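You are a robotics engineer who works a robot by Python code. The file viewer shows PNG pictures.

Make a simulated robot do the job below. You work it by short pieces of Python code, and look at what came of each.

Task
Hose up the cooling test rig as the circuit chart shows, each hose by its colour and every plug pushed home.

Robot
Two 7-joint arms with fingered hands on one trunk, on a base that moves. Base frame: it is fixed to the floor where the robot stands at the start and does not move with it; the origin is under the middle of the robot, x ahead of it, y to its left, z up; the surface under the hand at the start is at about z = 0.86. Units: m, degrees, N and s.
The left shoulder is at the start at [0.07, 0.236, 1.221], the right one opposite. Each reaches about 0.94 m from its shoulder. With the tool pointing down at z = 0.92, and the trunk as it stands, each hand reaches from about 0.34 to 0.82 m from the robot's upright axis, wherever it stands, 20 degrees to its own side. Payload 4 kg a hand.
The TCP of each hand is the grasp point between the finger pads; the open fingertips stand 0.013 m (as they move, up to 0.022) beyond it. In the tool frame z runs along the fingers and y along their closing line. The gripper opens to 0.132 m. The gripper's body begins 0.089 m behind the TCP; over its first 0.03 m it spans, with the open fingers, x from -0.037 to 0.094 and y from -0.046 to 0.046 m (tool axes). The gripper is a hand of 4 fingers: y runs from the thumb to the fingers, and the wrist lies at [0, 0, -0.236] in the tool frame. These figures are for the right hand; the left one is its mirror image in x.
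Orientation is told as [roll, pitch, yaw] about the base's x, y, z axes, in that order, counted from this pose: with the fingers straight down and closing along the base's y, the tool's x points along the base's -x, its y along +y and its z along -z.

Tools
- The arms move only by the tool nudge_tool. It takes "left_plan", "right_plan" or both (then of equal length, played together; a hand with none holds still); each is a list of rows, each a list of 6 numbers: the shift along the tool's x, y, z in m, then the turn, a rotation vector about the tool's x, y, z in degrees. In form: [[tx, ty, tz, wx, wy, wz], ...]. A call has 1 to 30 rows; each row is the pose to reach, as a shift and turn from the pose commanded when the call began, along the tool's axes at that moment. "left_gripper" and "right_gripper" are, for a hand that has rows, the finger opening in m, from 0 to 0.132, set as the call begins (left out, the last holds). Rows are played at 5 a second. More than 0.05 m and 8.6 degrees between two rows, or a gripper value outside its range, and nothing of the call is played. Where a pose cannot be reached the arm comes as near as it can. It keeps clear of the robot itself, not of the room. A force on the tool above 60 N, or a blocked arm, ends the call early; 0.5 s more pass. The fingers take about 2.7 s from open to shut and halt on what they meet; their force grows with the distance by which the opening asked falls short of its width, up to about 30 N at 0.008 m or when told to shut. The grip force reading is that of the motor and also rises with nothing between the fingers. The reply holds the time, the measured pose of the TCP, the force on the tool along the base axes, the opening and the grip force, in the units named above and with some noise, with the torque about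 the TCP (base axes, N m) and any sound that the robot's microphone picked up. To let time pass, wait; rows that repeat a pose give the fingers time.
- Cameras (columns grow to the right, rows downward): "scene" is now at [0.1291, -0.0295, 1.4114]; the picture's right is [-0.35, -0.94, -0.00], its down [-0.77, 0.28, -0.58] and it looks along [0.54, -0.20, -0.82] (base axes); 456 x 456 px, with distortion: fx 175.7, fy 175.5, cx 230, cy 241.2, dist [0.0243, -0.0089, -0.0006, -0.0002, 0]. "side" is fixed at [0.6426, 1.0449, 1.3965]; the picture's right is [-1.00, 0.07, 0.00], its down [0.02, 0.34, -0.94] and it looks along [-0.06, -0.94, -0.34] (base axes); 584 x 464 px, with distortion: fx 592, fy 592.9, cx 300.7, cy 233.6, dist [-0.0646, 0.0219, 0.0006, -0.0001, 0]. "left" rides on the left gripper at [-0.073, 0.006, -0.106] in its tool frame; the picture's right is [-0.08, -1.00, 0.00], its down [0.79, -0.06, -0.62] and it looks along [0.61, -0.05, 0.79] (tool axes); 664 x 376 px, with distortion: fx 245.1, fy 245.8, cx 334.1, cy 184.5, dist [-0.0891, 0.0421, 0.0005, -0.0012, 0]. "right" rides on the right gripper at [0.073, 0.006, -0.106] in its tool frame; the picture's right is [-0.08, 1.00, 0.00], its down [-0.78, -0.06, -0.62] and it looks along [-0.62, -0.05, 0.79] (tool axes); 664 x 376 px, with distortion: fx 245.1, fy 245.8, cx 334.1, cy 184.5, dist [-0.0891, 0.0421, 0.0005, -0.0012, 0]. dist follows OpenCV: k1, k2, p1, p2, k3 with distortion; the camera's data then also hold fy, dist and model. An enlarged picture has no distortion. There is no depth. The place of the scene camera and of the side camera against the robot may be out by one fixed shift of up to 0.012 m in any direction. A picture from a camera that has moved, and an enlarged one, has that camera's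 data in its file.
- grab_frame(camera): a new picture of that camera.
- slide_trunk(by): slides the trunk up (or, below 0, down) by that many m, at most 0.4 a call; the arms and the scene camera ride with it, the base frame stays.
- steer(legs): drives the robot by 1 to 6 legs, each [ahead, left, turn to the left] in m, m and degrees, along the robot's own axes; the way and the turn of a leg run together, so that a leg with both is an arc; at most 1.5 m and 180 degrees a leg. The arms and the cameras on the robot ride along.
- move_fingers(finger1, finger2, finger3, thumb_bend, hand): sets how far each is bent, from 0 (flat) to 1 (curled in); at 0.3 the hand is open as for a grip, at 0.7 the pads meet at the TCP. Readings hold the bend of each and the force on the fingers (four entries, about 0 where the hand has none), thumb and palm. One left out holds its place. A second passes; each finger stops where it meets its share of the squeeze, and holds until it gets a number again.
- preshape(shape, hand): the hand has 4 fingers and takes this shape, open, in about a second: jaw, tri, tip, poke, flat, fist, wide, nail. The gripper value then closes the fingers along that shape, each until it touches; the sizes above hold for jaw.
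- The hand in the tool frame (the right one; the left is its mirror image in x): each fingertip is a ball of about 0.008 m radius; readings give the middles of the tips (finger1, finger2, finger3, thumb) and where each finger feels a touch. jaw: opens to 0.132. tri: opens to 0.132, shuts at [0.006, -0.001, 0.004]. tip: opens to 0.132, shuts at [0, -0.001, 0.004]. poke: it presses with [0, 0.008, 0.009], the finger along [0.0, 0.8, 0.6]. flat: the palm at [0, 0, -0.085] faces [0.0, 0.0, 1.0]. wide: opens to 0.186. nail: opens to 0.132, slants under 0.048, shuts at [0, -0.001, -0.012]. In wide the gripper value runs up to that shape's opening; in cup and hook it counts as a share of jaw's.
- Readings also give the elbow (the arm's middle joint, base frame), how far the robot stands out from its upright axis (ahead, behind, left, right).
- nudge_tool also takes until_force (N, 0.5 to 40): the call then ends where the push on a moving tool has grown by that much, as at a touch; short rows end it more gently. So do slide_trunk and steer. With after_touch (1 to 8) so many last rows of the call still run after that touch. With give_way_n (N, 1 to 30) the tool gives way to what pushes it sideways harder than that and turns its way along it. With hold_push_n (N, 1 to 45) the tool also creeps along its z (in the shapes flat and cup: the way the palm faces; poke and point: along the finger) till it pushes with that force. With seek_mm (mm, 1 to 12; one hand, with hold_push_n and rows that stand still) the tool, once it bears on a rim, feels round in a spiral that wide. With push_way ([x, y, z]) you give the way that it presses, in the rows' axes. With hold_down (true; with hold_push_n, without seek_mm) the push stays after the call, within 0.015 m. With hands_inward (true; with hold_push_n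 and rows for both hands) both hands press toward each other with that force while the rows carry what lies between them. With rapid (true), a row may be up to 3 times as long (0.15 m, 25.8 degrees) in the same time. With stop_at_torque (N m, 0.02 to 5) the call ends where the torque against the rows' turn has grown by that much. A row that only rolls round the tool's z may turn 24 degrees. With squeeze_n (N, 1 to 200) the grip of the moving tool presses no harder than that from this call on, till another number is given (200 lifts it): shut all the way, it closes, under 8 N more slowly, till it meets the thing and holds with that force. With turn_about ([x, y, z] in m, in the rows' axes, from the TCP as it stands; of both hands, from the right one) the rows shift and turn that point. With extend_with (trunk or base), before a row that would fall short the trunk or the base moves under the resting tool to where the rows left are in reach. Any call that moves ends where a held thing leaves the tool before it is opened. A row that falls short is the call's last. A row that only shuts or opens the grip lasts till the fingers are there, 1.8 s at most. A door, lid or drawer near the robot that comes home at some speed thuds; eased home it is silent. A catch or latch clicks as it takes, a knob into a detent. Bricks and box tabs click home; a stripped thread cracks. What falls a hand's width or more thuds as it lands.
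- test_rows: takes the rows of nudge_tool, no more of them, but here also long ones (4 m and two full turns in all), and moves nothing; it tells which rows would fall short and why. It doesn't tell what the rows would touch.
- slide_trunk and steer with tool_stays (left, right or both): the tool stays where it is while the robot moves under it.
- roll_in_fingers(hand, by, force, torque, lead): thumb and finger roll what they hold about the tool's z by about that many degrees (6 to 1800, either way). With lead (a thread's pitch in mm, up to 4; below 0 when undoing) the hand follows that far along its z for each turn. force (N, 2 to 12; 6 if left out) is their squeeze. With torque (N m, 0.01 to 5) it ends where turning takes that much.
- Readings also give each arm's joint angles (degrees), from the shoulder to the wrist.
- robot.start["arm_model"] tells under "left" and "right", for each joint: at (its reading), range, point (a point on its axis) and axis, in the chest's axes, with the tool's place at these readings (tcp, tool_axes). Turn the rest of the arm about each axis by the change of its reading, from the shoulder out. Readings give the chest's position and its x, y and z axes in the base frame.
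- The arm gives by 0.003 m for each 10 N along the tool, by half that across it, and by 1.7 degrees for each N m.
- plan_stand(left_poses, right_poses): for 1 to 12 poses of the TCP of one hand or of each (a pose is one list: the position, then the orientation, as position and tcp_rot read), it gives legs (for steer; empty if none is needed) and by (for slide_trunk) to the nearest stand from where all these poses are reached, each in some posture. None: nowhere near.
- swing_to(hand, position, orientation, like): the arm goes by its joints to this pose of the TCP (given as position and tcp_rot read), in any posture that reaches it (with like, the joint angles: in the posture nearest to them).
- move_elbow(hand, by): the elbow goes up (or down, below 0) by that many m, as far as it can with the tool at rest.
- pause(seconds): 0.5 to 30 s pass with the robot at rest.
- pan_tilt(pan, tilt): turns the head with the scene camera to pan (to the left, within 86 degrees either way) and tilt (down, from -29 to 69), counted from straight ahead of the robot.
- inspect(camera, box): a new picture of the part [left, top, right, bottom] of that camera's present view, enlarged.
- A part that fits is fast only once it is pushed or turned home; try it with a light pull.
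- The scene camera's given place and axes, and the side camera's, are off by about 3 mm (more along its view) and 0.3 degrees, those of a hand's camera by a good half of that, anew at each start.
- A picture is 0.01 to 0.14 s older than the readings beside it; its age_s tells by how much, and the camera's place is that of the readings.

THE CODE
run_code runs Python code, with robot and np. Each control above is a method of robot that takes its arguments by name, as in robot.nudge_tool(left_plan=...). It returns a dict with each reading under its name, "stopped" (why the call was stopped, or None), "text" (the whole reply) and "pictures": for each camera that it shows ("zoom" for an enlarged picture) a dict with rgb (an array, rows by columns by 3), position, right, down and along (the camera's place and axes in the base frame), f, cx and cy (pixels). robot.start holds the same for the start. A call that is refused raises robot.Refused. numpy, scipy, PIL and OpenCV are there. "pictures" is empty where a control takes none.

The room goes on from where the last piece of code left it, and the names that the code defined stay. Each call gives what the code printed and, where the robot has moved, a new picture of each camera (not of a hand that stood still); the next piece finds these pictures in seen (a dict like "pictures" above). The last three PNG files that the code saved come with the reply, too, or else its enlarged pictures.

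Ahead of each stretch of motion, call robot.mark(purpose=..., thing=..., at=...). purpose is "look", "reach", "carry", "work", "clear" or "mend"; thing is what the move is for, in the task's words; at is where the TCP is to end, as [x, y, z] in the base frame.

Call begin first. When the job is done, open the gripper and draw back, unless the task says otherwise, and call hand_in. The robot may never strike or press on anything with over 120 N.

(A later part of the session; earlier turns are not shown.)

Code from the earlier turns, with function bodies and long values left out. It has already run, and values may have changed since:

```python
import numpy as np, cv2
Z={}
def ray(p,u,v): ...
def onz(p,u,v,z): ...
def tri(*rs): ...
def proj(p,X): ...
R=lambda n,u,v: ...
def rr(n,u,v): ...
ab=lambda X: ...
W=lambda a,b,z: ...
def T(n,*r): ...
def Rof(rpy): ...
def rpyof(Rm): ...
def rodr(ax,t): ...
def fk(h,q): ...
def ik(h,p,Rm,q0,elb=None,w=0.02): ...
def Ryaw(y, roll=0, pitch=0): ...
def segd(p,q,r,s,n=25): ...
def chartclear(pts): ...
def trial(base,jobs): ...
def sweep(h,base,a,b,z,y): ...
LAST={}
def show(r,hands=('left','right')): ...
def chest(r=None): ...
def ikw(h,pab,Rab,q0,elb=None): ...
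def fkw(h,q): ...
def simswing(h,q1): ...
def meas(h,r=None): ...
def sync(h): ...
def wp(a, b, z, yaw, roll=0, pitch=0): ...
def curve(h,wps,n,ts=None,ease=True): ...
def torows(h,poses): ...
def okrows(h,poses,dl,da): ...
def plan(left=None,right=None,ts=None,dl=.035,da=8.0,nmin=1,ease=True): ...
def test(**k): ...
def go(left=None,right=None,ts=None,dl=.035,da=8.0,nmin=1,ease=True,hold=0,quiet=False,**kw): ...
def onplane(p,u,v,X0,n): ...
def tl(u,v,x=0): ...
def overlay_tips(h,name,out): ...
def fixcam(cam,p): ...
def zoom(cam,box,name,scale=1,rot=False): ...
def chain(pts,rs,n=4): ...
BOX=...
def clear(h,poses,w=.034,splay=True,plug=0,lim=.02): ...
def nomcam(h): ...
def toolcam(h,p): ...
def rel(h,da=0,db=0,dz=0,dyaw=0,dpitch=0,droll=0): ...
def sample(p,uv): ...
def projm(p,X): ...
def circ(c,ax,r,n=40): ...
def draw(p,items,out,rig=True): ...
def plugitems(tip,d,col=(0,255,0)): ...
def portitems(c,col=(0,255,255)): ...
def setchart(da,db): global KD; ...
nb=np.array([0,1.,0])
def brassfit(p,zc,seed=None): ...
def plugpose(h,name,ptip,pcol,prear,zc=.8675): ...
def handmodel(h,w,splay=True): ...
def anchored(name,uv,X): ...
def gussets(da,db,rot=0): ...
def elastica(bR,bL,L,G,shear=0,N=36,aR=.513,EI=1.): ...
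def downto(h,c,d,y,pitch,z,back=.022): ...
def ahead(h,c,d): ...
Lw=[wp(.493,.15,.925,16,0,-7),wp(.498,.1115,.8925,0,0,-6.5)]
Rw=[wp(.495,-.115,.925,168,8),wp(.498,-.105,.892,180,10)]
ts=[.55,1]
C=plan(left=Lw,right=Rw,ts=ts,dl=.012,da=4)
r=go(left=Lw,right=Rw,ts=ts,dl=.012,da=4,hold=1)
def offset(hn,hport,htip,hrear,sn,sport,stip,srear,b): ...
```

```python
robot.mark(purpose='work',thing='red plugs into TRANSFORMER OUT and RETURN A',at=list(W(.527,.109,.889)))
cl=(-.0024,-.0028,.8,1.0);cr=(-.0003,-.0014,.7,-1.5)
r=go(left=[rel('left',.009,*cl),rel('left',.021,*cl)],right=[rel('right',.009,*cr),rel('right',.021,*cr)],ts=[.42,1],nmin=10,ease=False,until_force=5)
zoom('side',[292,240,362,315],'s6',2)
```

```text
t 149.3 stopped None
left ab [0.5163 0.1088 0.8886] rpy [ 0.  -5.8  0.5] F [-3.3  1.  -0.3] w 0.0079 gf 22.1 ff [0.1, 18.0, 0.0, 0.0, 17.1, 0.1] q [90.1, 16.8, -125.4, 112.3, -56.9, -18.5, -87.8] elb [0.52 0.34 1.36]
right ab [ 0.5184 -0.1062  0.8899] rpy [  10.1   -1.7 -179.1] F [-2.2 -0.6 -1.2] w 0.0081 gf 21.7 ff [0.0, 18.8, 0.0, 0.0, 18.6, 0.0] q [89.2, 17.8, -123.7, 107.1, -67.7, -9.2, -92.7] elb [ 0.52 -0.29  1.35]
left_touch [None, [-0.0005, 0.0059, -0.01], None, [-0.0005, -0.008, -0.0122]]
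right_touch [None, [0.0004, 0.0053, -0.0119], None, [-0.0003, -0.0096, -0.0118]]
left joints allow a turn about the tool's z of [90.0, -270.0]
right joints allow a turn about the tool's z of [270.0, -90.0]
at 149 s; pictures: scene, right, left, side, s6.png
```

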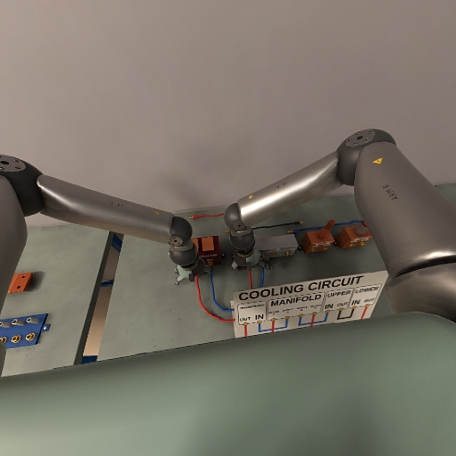

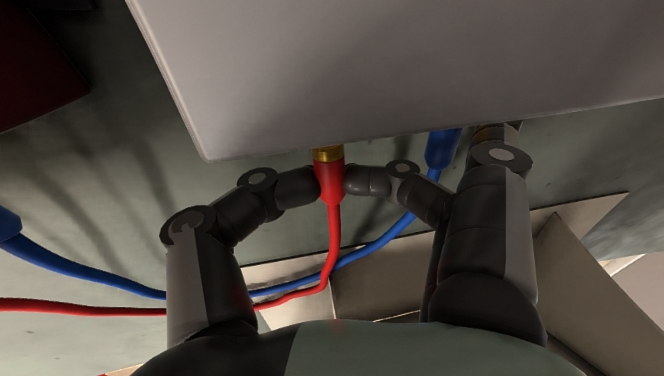

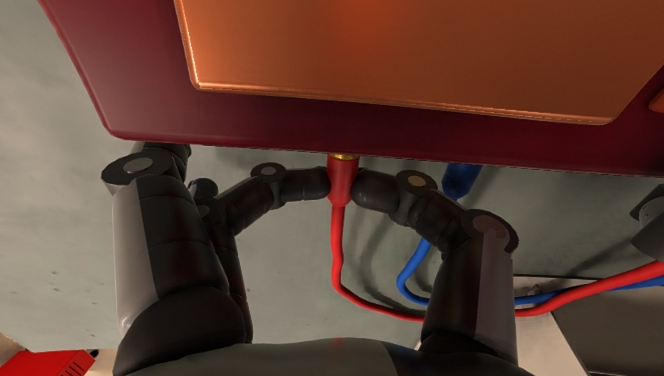

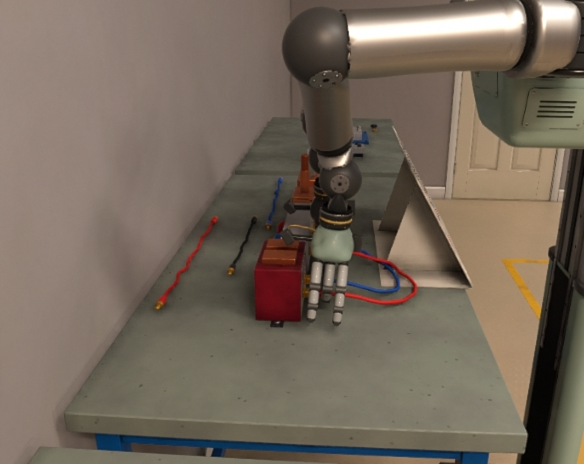

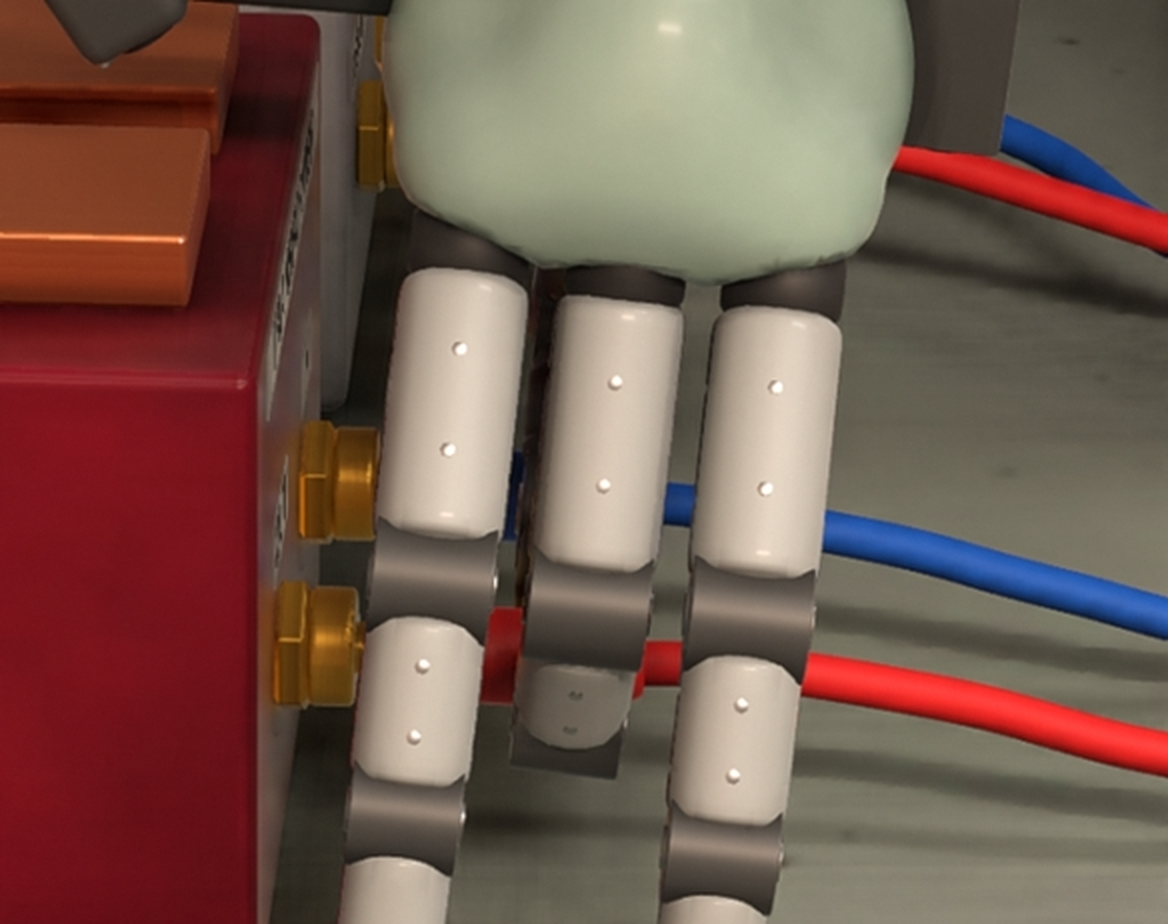

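```python
r=go(left=[rel('left',.0145,0,0)],right=[rel('right',.0145,0,0)],nmin=10,ease=False,until_force=15)
print(r['left_moment'],r['right_moment'])
```

```text
t 151.7 stopped None
left ab [0.528  0.1097 0.8889] rpy [-0.1 -5.3  0.5] F [-11.4   2.1   1.3] w 0.0079 gf 22.3 ff [0.1, 18.5, 0.0, 0.0, 17.5, 0.0] q [89.6, 16.8, -125.5, 109.4, -56.0, -16.9, -90.4] elb [0.52 0.34 1.36]
right ab [ 0.5278 -0.105   0.8887] rpy [  10.1   -1.8 -179. ] F [-12.2  -0.1   0.3] w 0.008 gf 21.7 ff [1.0, 18.7, 0.0, 0.0, 18.7, 0.1] q [88.6, 17.1, -124.1, 103.7, -67.0, -8.3, -95.2] elb [ 0.52 -0.28  1.36]
left_touch [None, [-0.0002, 0.0061, -0.01], None, [0.0001, -0.0075, -0.012]]
right_touch [[0.0235, 0.0678, -0.0087], [-0.0003, 0.0053, -0.0111], None, [0.001, -0.0088, -0.0118]]
left joints allow a turn about the tool's z of [90.0, -270.0]
right joints allow a turn about the tool's z of [270.0, -80.0]
heard snap, snap
[-0.05, -0.14, -0.05] [-0.05, -0.18, -0.01]
at 152 s; pictures: scene, right, left, side
```

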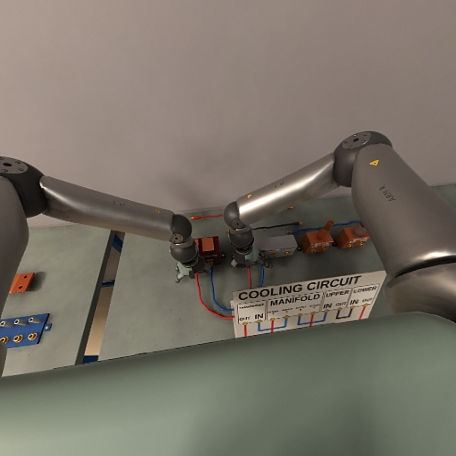

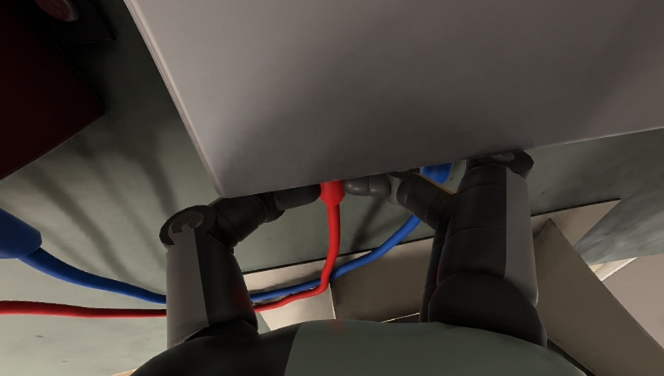

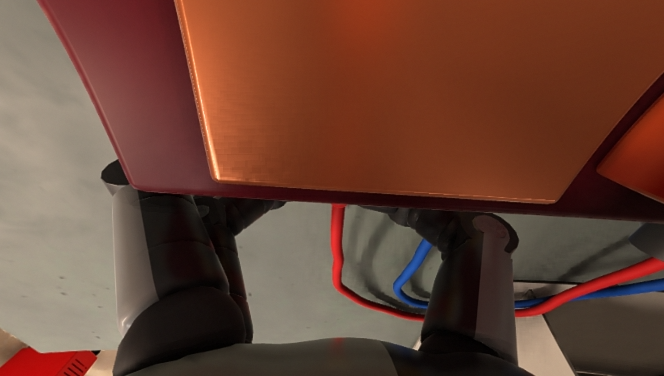

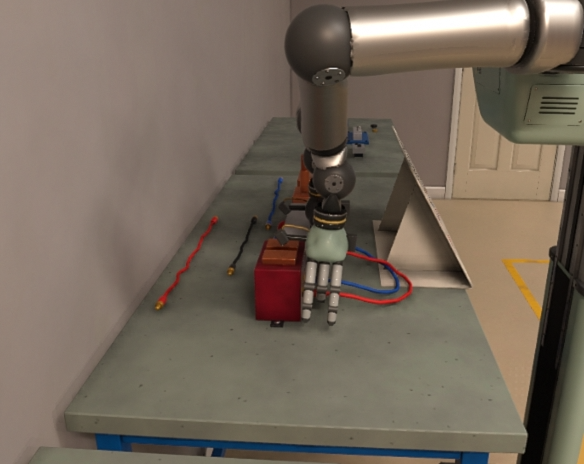

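```python
def pull(hs,w=.021,thing='hose'):
    kw={h:[rel(h,-(4-ab(LAST[h+'_wrist_force'])[0])/1.58e3,0,0)] for h in hs}
    r=go(**kw,nmin=4,hold=2)
    f={h:ab(r[h+'_mean force'])[0] for h in hs};print('pull',f)
    return min(f.values())>2
if pull(['left','right']):
    robot.mark(purpose='clear',thing='red hose',at=list(W(.52,.11,.89)))
    r=go(left=[rel('left',.001,.001,0)],right=[rel('right',.001,0,0)],nmin=2,left_gripper=.021,right_gripper=.022)
    zoom('scene',[260,195,400,285],'c9',2)
```

```text
t 152.9 stopped None
left ab [0.5268 0.1096 0.8899] rpy [-0.1 -5.6  0.8] F [ 2.2  1.3 -0.3] w 0.0079 gf 21.9 ff [0.0, 18.6, 0.0, 0.1, 16.9, 0.1] q [89.6, 16.8, -125.4, 110.7, -56.5, -18.0, -89.0] elb [0.52 0.34 1.36]
right ab [ 0.527  -0.1061  0.8895] rpy [  10.2   -1.5 -179.3] F [ 4.8  0.3 -1.5] w 0.0078 gf 22.9 ff [0.3, 18.5, 0.0, 0.0, 19.0, 0.0] q [88.7, 17.5, -124.0, 105.3, -67.2, -9.3, -93.8] elb [ 0.52 -0.28  1.36]
left_mean force [2.17, 1.23, 0.5]
left_touch [None, [0.0006, 0.0062, -0.0102], None, [0.0001, -0.008, -0.0119]]
right_mean force [3.99, -0.35, -0.75]
right_touch [None, [-0.0004, 0.0066, -0.0104], None, [0.0003, -0.0092, -0.0119]]
left joints allow a turn about the tool's z of [90.0, -270.0]
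right joints allow a turn about the tool's z of [270.0, -80.0]
pull {'left': np.float64(1.971886628804966), 'right': np.float64(3.9990550254750907)}
at 153 s; pictures: scene, side
```

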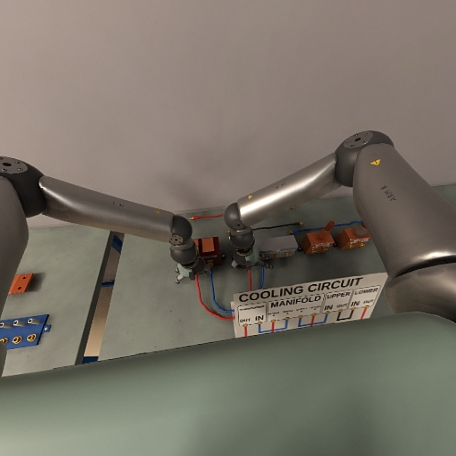

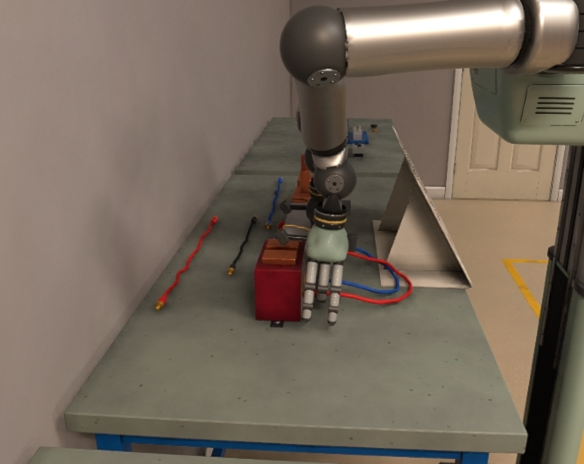

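```python
robot.mark(purpose='clear',thing='red hose',at=list(W(.52,.11,.89)))
r=go(left=[rel('left',.0005,.001,0)],right=[rel('right',.001,0,0)],nmin=2,left_gripper=.021,right_gripper=.022)
zoom('scene',[260,195,400,285],'c9',2)
zoom('scene',[70,210,150,340],'c10',2)
zoom('side',[140,160,320,320],'s9',2)
```

```text
t 155.4 stopped None
left ab [0.5245 0.1106 0.888 ] rpy [ 0.  -5.5  0.8] F [ 0.  -0.1  0.4] w 0.0212 gf 0.0 ff [0.1, 0.0, 0.0, 0.0, 0.0, 0.0] q [89.5, 17.0, -125.5, 110.8, -56.3, -18.0, -89.2] elb [0.52 0.34 1.36]
right ab [ 0.5237 -0.1048  0.8893] rpy [  10.2   -1.6 -179.2] F [-0.1  0.2  0.3] w 0.0231 gf 0.0 ff [0.0, 0.0, 0.0, 0.0, 0.0, 0.0] q [88.6, 17.4, -123.9, 105.3, -67.3, -9.1, -93.9] elb [ 0.52 -0.28  1.36]
left joints allow a turn about the tool's z of [90.0, -270.0]
right joints allow a turn about the tool's z of [270.0, -80.0]
at 155 s; pictures: scene, right, left, side, c9.png, c10.png, s9.png
```

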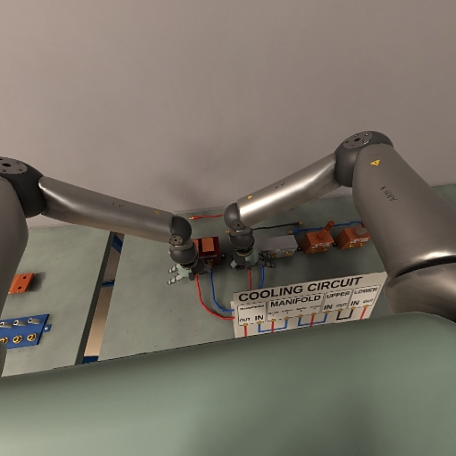

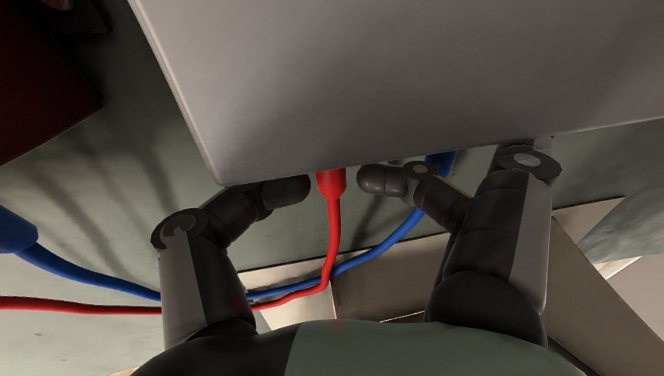

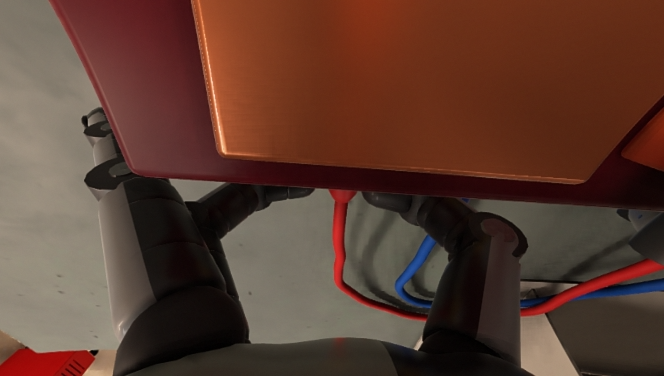

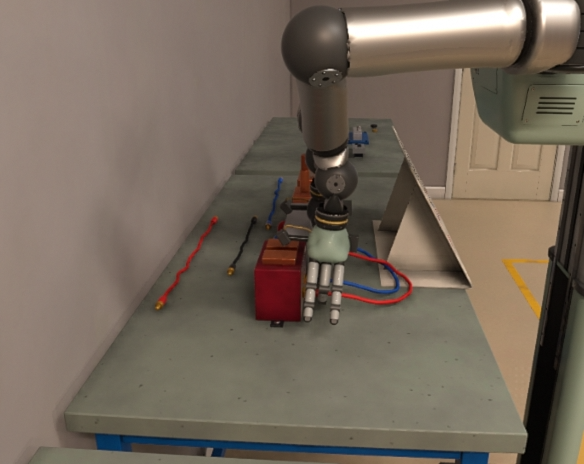

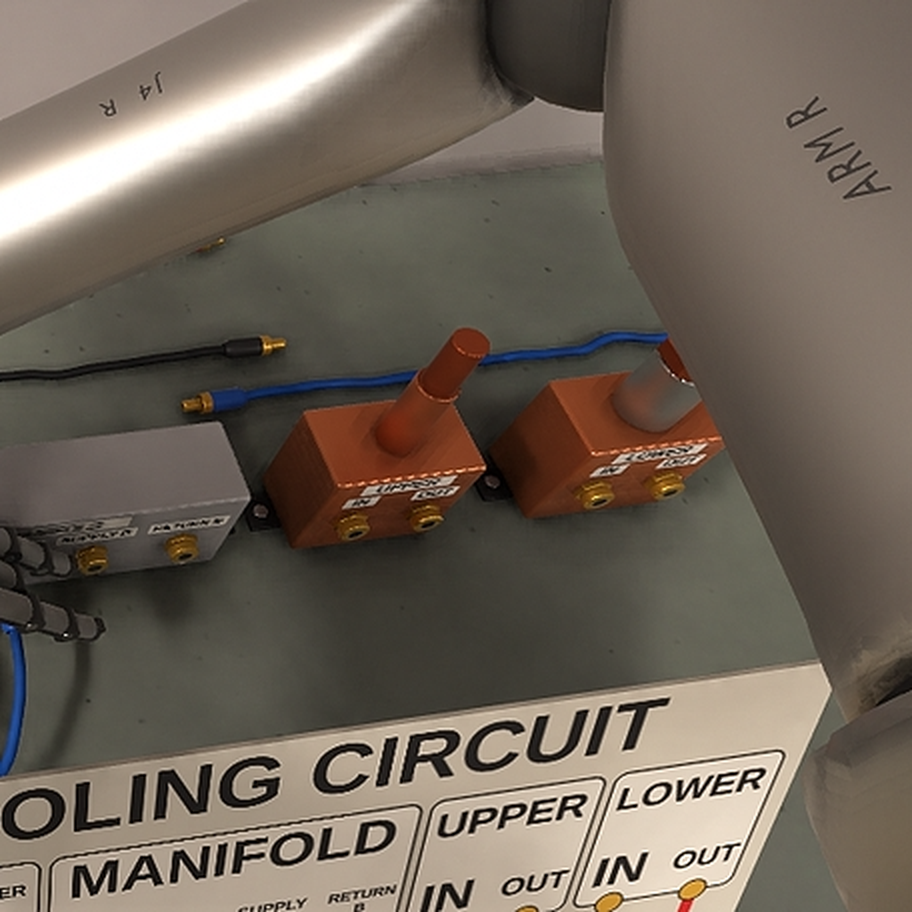

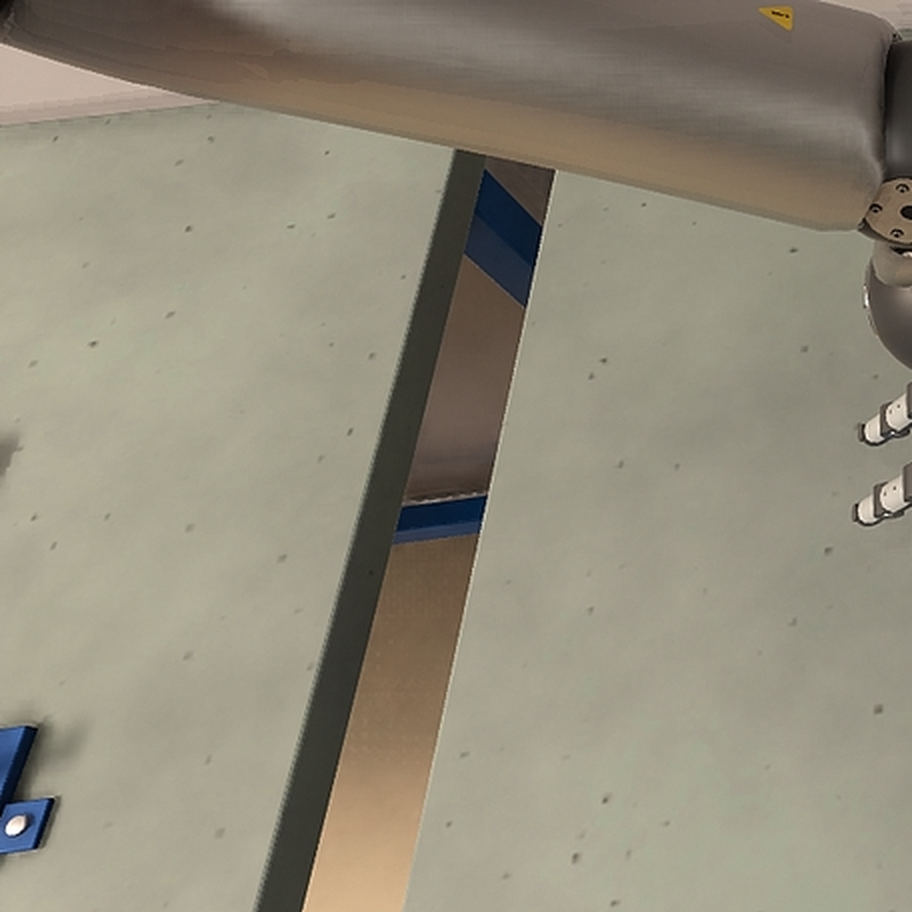

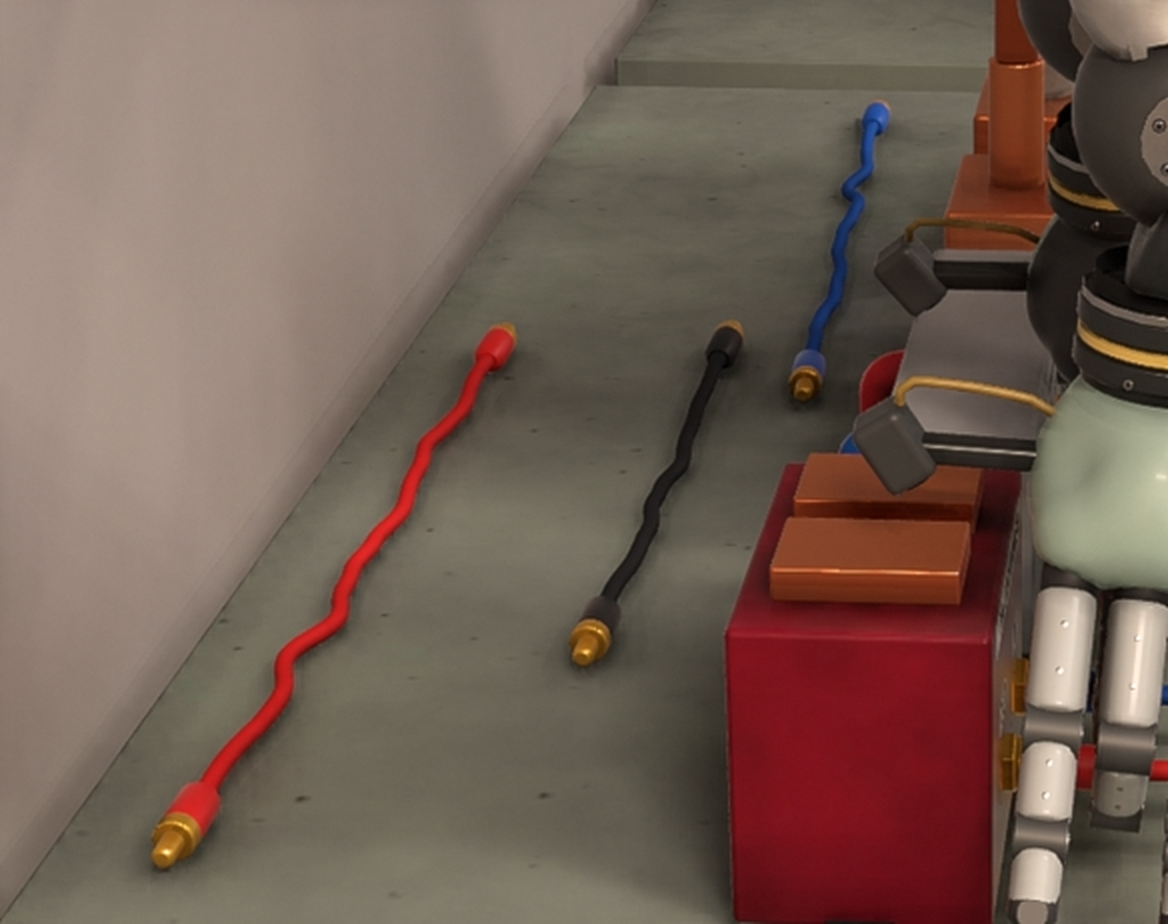

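```python
f0=ab(onz(Z['s4'],580,711,0));top=onplane(Z['s4'],580,666,f0,nb);print('skirting',f0,top)
for h in(top[2]-.01,top[2],top[2]+.01): print(h,ab(onz(Z['c10'],445,495,h)))
print('corner',onplane(Z['s4'],80,300,f0,nb))
s=Z['s9']
for n,uv in dict(red2L=(164,857),red2R=(508,328),blackL=(583,656),blackR=(733,325),blueL=(802,393),blueR=(879,104)).items(): print(n,ab(onz(s,*uv,.8675+.002)))
c=Z['c9']
for n,uv in dict(blackR=(285,344),blueL=(183,406),blueLrear=(245,398),red2R=(224,243)).items(): print(n,ab(onz(c,*uv,.8675)))
for n,uv in dict(SUP_B=(92,566),RET_B=(184,555),U_IN=(354,535),U_OUT=(430,523),L_IN=(600,501),L_OUT=(670,491)).items(): print(n,ab(onz(c,*uv,.9015)))
```

```text
skirting [-0.2537 -3.5804  0.    ] [-0.2454 -3.5804  0.1091]
0.09906269189450191 [0.8911 0.9779 0.0991]
0.1090626918945019 [0.8866 0.9714 0.1091]
0.1190626918945019 [0.8822 0.9649 0.1191]
corner [ 0.9186 -3.5804  0.9298]
red2L [0.8392 0.13   0.8695]
red2R [ 0.8406 -0.4296  0.8695]
blackL [ 0.7304 -0.0436  0.8695]
blackR [ 0.7317 -0.4424  0.8695]
blueL [ 0.6854 -0.3462  0.8695]
blueR [ 0.7054 -0.8697  0.8695]
blackR [ 0.7264 -0.4172  0.8675]
blueL [ 0.6816 -0.323   0.8675]
blueLrear [ 0.6823 -0.3704  0.8675]
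red2R [ 0.8313 -0.4047  0.8675]
SUP_B [ 0.5476 -0.2104  0.9015]
RET_B [ 0.5473 -0.2712  0.9015]
U_IN [ 0.5464 -0.3852  0.9015]
U_OUT [ 0.5481 -0.4379  0.9015]
L_IN [ 0.5487 -0.5564  0.9015]
L_OUT [ 0.5496 -0.6064  0.9015]
at 155 s; pictures: none, as the robot has not moved
```

```python
print(ab(np.r_[LAST['robot x, y, heading'][:2],0]),LAST['robot x, y, heading'])
BOX['wall']=(.89,1.2,-2,2,0,2)
for base in [(.14,-.25,1.38)]:
  for h,(a,b,z,y,ro) in [('left',(.803,.11,.857,90,0)),('right',(.803,-.38,.857,90,0)),('left',(.527,-.283,.89,0,10)),('right',(.527,-.606,.89,180,-10)),('left',(.6,-.2,1.1,60,0)),('right',(.6,-.62,1.1,120,0))]:
    sg=1 if h=='left' else -1
    q,ep,er,pp=ik(h,np.array([a,b,z])-np.array(base),Rof([ro,0,y]),np.array([85,20,-120,90,-60,0,-50.]),elb=np.array([.4,.3*sg,0]));print(h,(a,b),np.round(q),round(ep,4),round(er,1))
Lw=[wp(.515,.112,.94,0,0,-5),wp(.53,.17,1.01,15,0,-4),wp(.64,.30,1.02,55),wp(.74,.388,1.0,88)]
Rw=[wp(.514,-.098,.94,180,8),wp(.54,-.10,1.0,168,4),wp(.65,-.10,1.01,128),wp(.74,-.102,1.0,90)]
ts=[.17,.37,.7,1]
C=test(left=Lw,right=Rw,ts=ts,da=8.5,dl=.042);clear('left',C['left'],w=.022);clear('right',C['right'],w=.022)
```

```text
[0.1042 0.0278 0.    ] [0.1071, 0.0126, -8.0]
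left (0.803, 0.11) [  82.   18. -146.   37.  -40.   37.  -49.] 0.0 0.0
right (0.803, -0.38) [  82.   -3. -146.   38.  -43.   34.  -30.] 0.0 0.0
left (0.527, -0.283) [  83.   -7. -116.   88.  -74.   -5.  -83.] 0.0 0.0
right (0.527, -0.606) [ 103.   65. -146.  111.  -40.   -1. -141.] 0.0 0.0
left (0.6, -0.2) [101.  20. -98. 107. -83.   9. -33.] 0.0 0.0
right (0.6, -0.62) [ 115.   64. -116.  112.  -83.    9.  -74.] 0.0 0.0
20 rows: every row is in reach
left fingertips at the last pose, as now bent (base frame): [[0.694, 0.318, 1.01], [0.77, 0.281, 1.011], [0.683, 0.273, 1.012], [0.808, 0.274, 1.012]]
right fingertips at the last pose, as now bent (base frame): [[0.62, -0.216, 1.005], [0.699, -0.204, 1.01], [0.624, -0.17, 1.007], [0.738, -0.21, 1.013]]
left clear: {'trafo': (0.0142, 'f13', 0), 'tblocks': (0.0084, 'cam', 0), 'T_OUT': (0.0174, 'thumb', 0), 'T_IN': (0.0178, 'thumb', 0)}
right clear: {'manif': (0.0051, 'f13', 0), 'RET_A': (0.0181, 'f2', 0), 'SUP_A': (0.0113, 'f13', 0), 'SUP_B': (0.0046, 'f13', 0)}
at 155 s; pictures: scene, side
```

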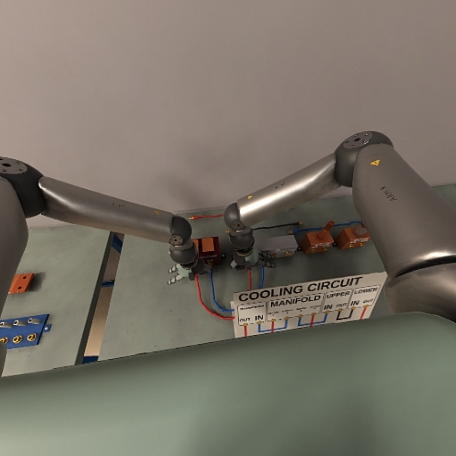

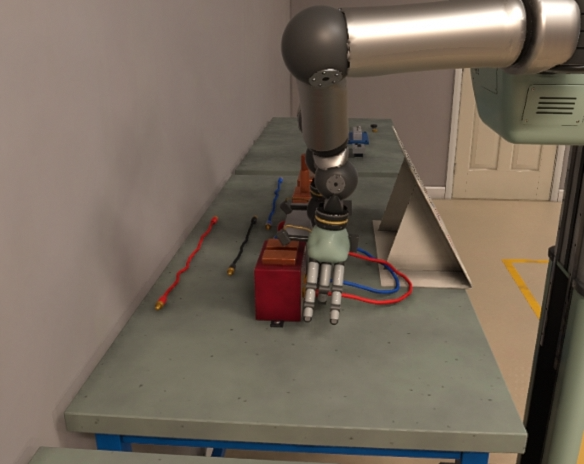

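```python
robot.mark(purpose='reach',thing='longer red hose, both plugs',at=list(W(.776,.11,1.0)))
r=go(left=Lw,right=Rw,ts=ts,da=8.5,dl=.042)
zoom('scene',[170,225,290,315],'c9',2)
r=robot.steer(legs=[[.036,-.278,-.15]]);show(r);print(ab(np.r_[r['robot x, y, heading'][:2],0]),r['robot x, y, heading']);sync('left');sync('right')
zoom('left',[260,0,460,130],'l9',1.5)
zoom('right',[220,0,420,130],'r9',1.5)
```

```text
t 160.7 stopped None
left ab [0.7398 0.3871 1.0003] rpy [-0.2 -0.1 87.9] F [ 0.6 -0.4  0.2] w 0.0212 gf 0.0 ff [0.0, 0.0, 0.0, 0.1, 0.0, 0.0] q [98.3, 36.9, -121.2, 67.2, -67.6, 15.7, -60.5] elb [0.47 0.45 1.41]
right ab [ 0.7394 -0.103   0.9996] rpy [ 0.2  0.  90.1] F [ 0.   0.5 -0.5] w 0.0225 gf 0.1 ff [0.1, 0.1, 0.0, 0.0, 0.0, 0.1] q [94.1, 16.1, -112.1, 66.7, -72.0, 11.8, -38.2] elb [ 0.52 -0.27  1.39]
left joints allow a turn about the tool's z of [120.0, -240.0]
right joints allow a turn about the tool's z of [210.0, -150.0]
t 162.8 stopped None
left ab [0.7758 0.1112 0.9981] rpy [-0.2 -0.  87.8] F [-0.1  0.5  0. ] w 0.0212 gf 0.1 ff [0.1, 0.0, 0.1, 0.1, 0.0, 0.0] q [98.2, 36.9, -121.2, 67.2, -67.6, 15.7, -60.4] elb [0.51 0.18 1.41]
right ab [ 0.7748 -0.3778  1.0005] rpy [ 0.1  0.2 90. ] F [ 0.3 -0.4  0.1] w 0.0225 gf 0.0 ff [0.0, 0.0, 0.1, 0.1, 0.0, 0.1] q [94.1, 16.1, -112.1, 66.8, -72.0, 11.7, -38.2] elb [ 0.56 -0.55  1.39]
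[ 0.143  -0.2493  0.    ] [0.1059, -0.2672, -8.4]
at 163 s; pictures: scene, right, left, side, c9.png, l9.png, r9.png
```

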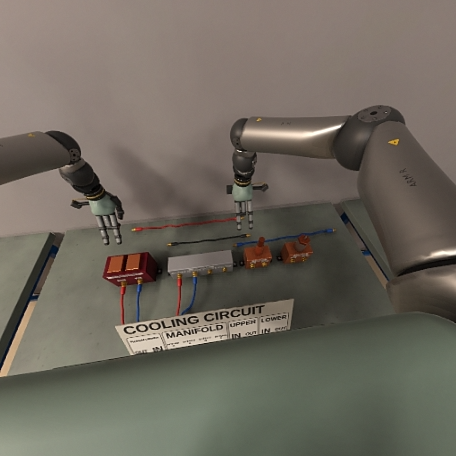

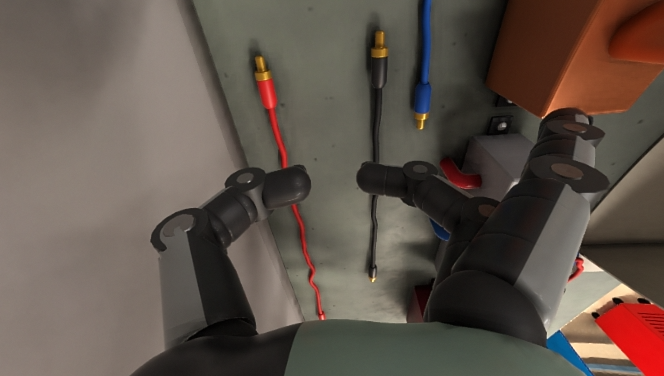

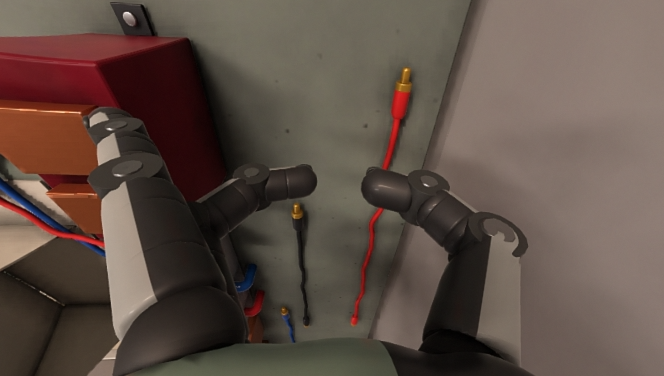

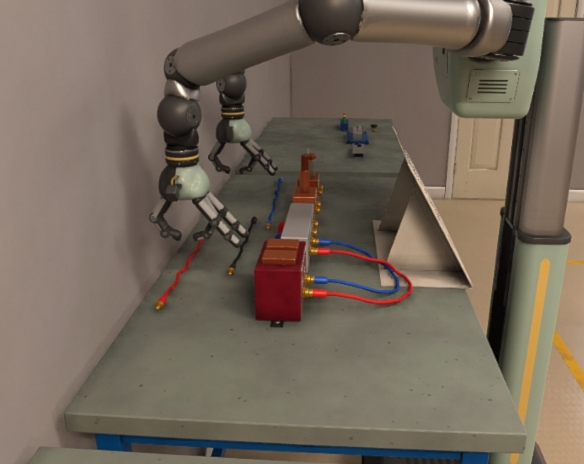

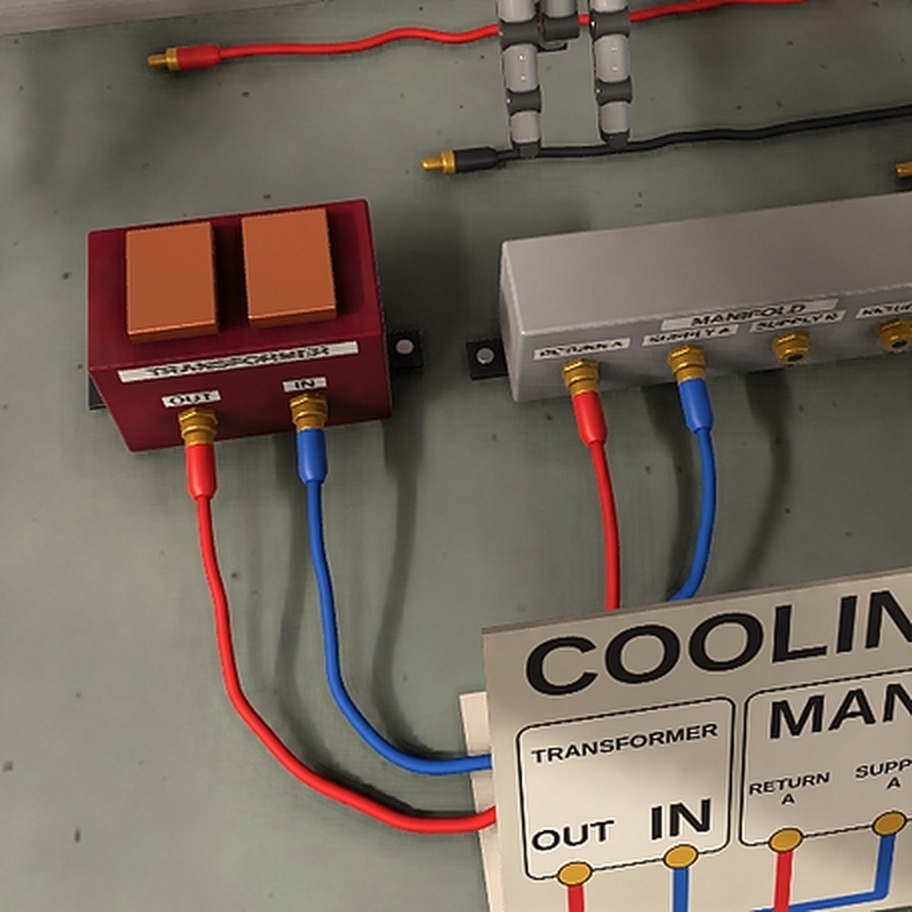

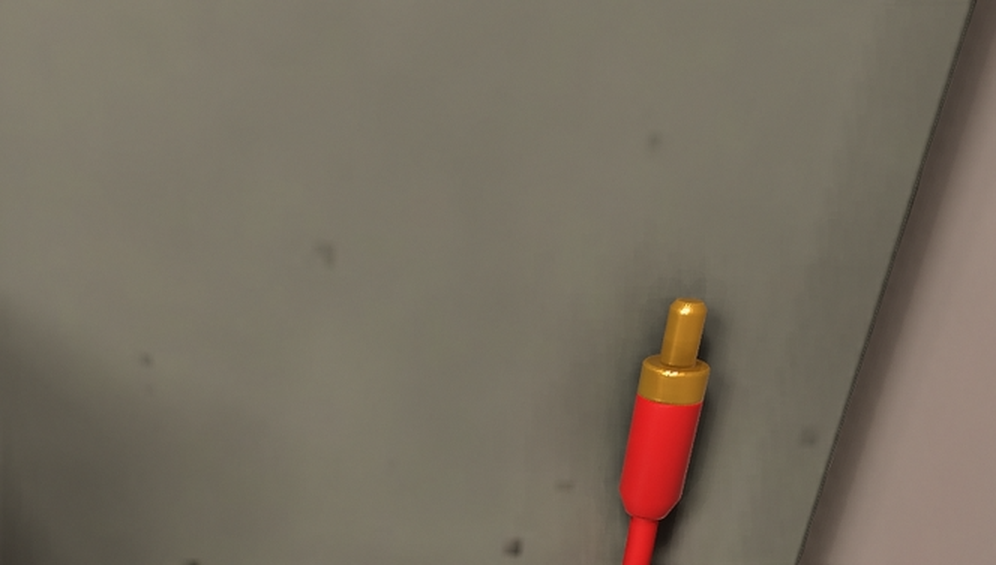

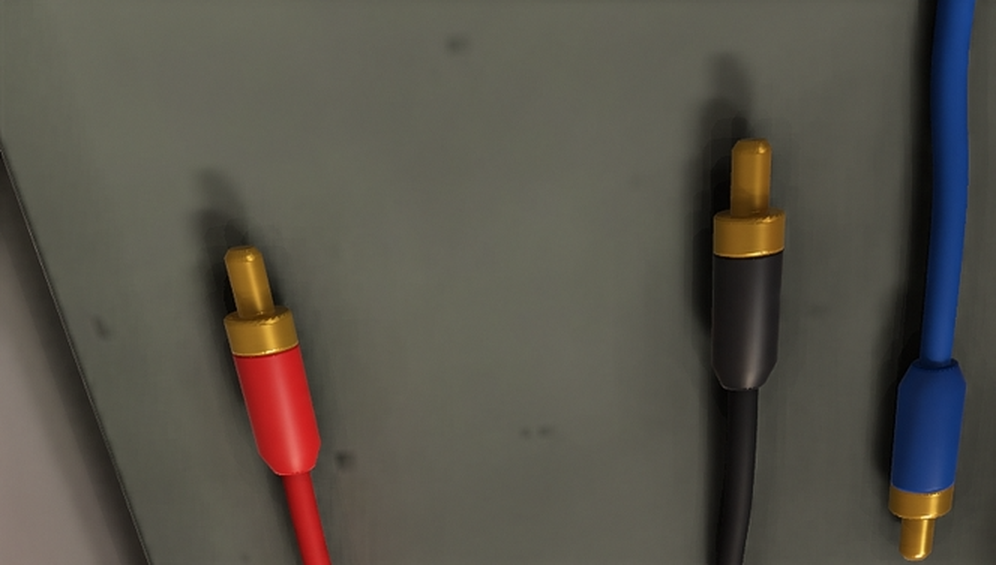

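```python
cL,dL,yL=plugpose('left','l9',(689,302),(677,366),(646,510))
cR,dR,yR=plugpose('right','r9',(241,251),(258,318),(295,466))
cK,dK,yK=plugpose('right','r9',(752,142),(750,216),(741,382))
cB,dB,yB=plugpose('right','r9',(915,556),(920,505),(936,365))
print('edge',ab(onz(Z['l9'],885,280,.86)),ab(onz(Z['r9'],70,335,.86)))
gL=cL-.022*dL;gR=cR-.022*dR;print(gL,gR)
r=go(left=[wp(gL[0]-.0335,gL[1],.915,yL)],right=[wp(gR[0]-.0335,gR[1],.915,yR+180)],nmin=8,left_gripper=.088,right_gripper=.088)
for h in('left','right'): print(r[h+'_bend'],r[h+'_fingertips'])
zoom('side',[120,170,290,330],'s9',2)
```

```text
left collar [0.8412 0.1229 0.8675] [0.8392 0.1211 0.8675] len 0.0477 yaw 90.2
right collar [ 0.8391 -0.3987  0.8675] [ 0.8382 -0.4003  0.8675] len 0.0469 yaw -89.4
right collar [ 0.7306 -0.4105  0.8675] [ 0.73   -0.4118  0.8675] len 0.0469 yaw -90.7
right collar [ 0.6854 -0.3434  0.8675] [ 0.6853 -0.345   0.8675] len 0.0473 yaw 92.3
edge [0.8861 0.1411 0.86  ] [ 0.8856 -0.3969  0.86  ]
[0.8403 0.1    0.8675] [ 0.8384 -0.3775  0.8675]
t 165.5 stopped None
left ab [0.8069 0.0978 0.9161] rpy [ 0.2  0.  90.3] F [ 0.9  0.7 -0.5] w 0.0873 gf 0.1 ff [0.0, 0.1, 0.0, 0.1, 0.0, 0.0] q [86.7, 26.1, -123.1, 46.9, -61.2, 20.3, -62.7] elb [0.54 0.12 1.34]
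right ab [ 0.8054 -0.3805  0.9157] rpy [ 0.  -0.4 90.5] F [-0.3 -0.   0. ] w 0.087 gf 0.1 ff [0.0, 0.0, 0.0, 0.0, 0.1, 0.0] q [84.8, 7.2, -117.6, 46.3, -64.8, 15.2, -46.7] elb [ 0.56 -0.5   1.34]
left joints allow a turn about the tool's z of [120.0, -270.0]
right joints allow a turn about the tool's z of [250.0, -140.0]
[0.03, 0.44, 0.01, 0.44] [[-0.0229, 0.1003, -0.0091], [-0.0006, 0.0519, 0.0047], [0.0223, 0.1024, -0.0116], [-0.0004, -0.0546, 0.0032]]
[0.01, 0.43, 0.01, 0.44] [[0.0227, 0.1031, -0.0117], [-0.0003, 0.0521, 0.0052], [-0.0231, 0.1019, -0.0126], [0.0002, -0.0538, 0.0048]]
at 166 s; pictures: scene, right, left, side, s9.png
```

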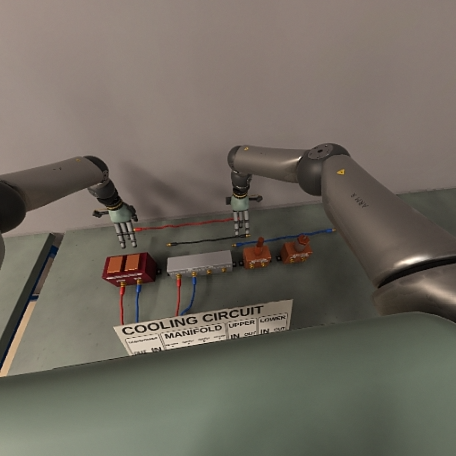

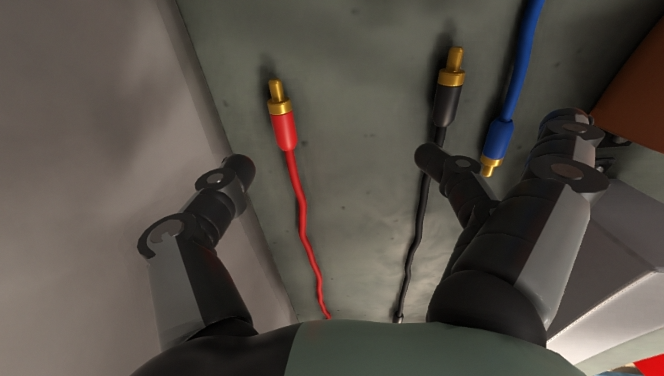

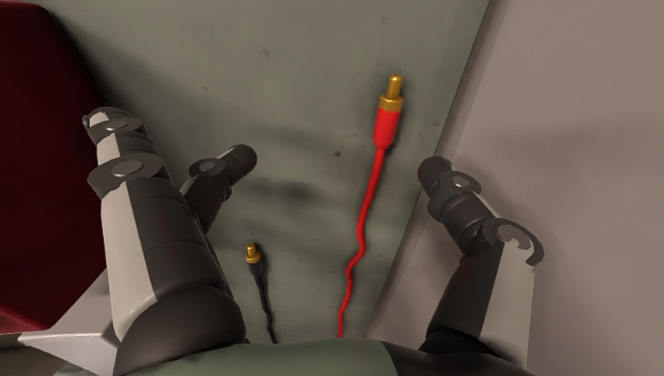

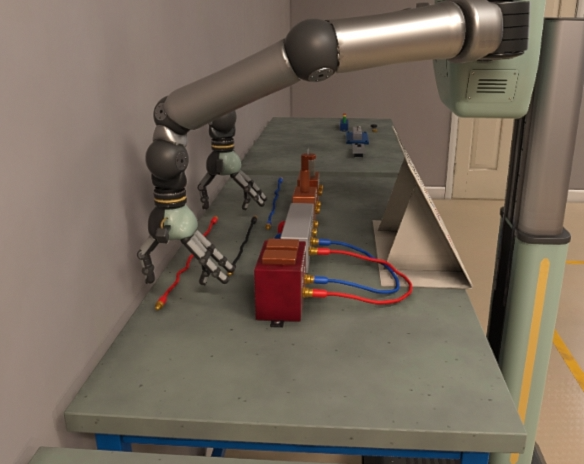

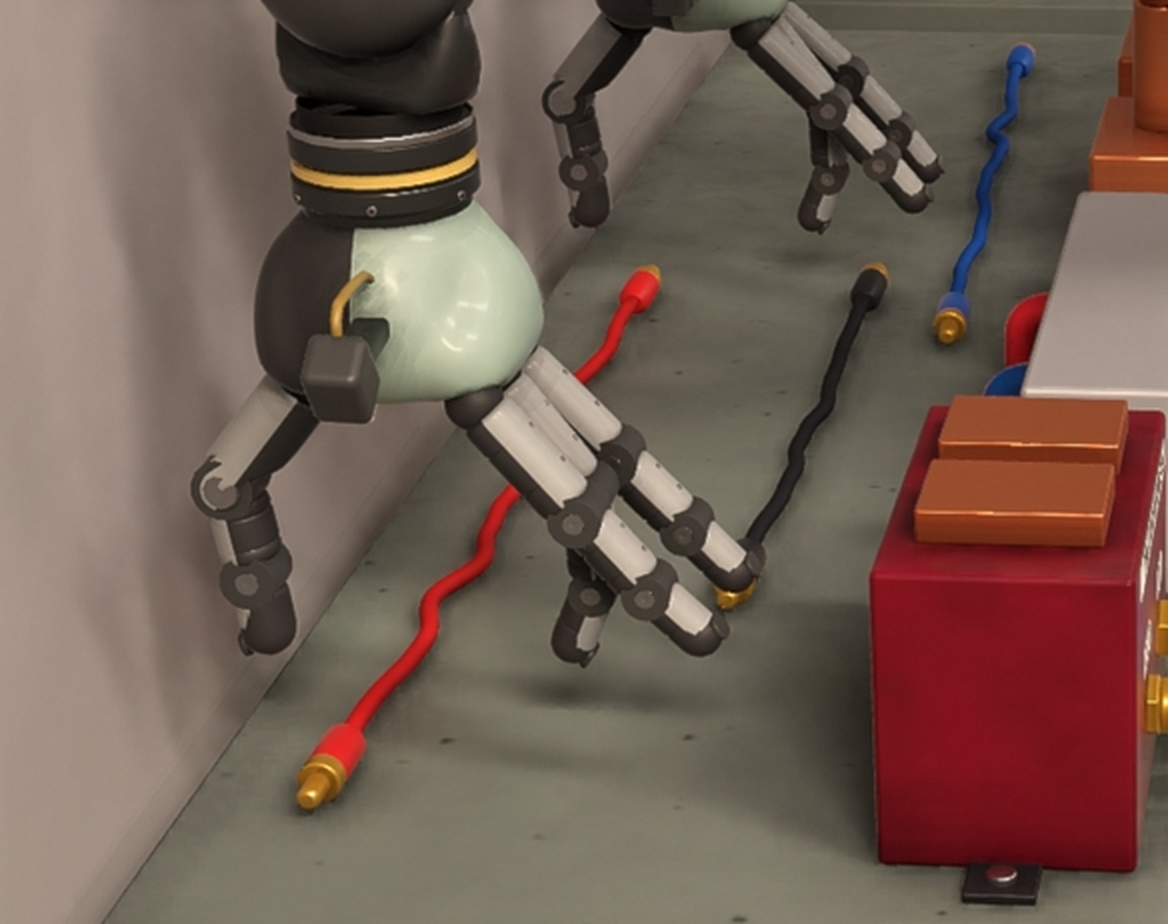

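```python
P0=meas('left')[0];P1=meas('right')[0]
r=go(left=[rel('left',0,.002,.8765-P0[2])],right=[rel('right',0,.003,.8765-P1[2])],nmin=4)
if max(abs(np.r_[r['left_wrist_force'],r['right_wrist_force']]))<3:
    robot.mark(purpose='work',thing='longer red hose, drawn away from the wall',at=list(W(.79,.10,.877)))
    r=go(left=[rel('left',-.016,0,0)],right=[rel('right',-.012,0,0)],nmin=5,hold=1,left_gripper=.03,right_gripper=.03)
    for h in('left','right'): print(r[h+'_bend'],r[h+'_fingertips'])
    zoom('left',[260,60,440,220],'l9',1.5)
    zoom('right',[230,60,410,220],'r9',1.5)
```

```text
t 167.0 stopped None
left ab [0.8085 0.0994 0.8764] rpy [ 0.2  0.  90.3] F [0.4 0.2 0.3] w 0.0873 gf 0.0 ff [0.1, 0.0, 0.0, 0.0, 0.0, 0.0] q [81.4, 22.3, -124.8, 38.7, -57.7, 22.9, -64.1] elb [0.54 0.1  1.31]
right ab [ 0.8067 -0.3769  0.8765] rpy [ 0.  -0.4 90.5] F [-0.1  0.2 -0.6] w 0.087 gf 0.0 ff [0.0, 0.1, 0.0, 0.0, 0.0, 0.0] q [80.1, 3.2, -120.2, 37.9, -61.7, 17.1, -48.8] elb [ 0.55 -0.48  1.31]
left joints allow a turn about the tool's z of [120.0, -280.0]
right joints allow a turn about the tool's z of [260.0, -140.0]
t 168.6 stopped None
left ab [0.7911 0.1013 0.8771] rpy [ 0.2  0.  90.3] F [-0.4  0.6  0.7] w 0.0321 gf 0.0 ff [0.1, 0.1, 0.0, 0.0, 0.0, 0.1] q [82.7, 27.2, -122.3, 47.9, -57.8, 17.6, -62.0] elb [0.53 0.12 1.32]
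right ab [ 0.7932 -0.377   0.8759] rpy [-0.  -0.4 90.4] F [0.4 0.4 0. ] w 0.0324 gf 0.1 ff [0.0, 0.0, 0.1, 0.0, 0.0, 0.0] q [80.8, 6.6, -118.0, 45.0, -61.7, 13.2, -46.4] elb [ 0.56 -0.5   1.31]
left joints allow a turn about the tool's z of [120.0, -270.0]
right joints allow a turn about the tool's z of [360.0, -140.0]
[0.04, 0.67, 0.01, 0.47] [[-0.0236, 0.099, -0.0099], [-0.0003, 0.0219, -0.0111], [0.0223, 0.1024, -0.0116], [0.0001, -0.0268, -0.0136]]
[0.01, 0.65, 0.01, 0.5] [[0.0227, 0.1031, -0.0117], [0.0002, 0.024, -0.0109], [-0.0231, 0.1019, -0.0126], [0.0003, -0.0257, -0.0133]]
at 169 s; pictures: scene, right, left, side, l9.png, r9.png
```

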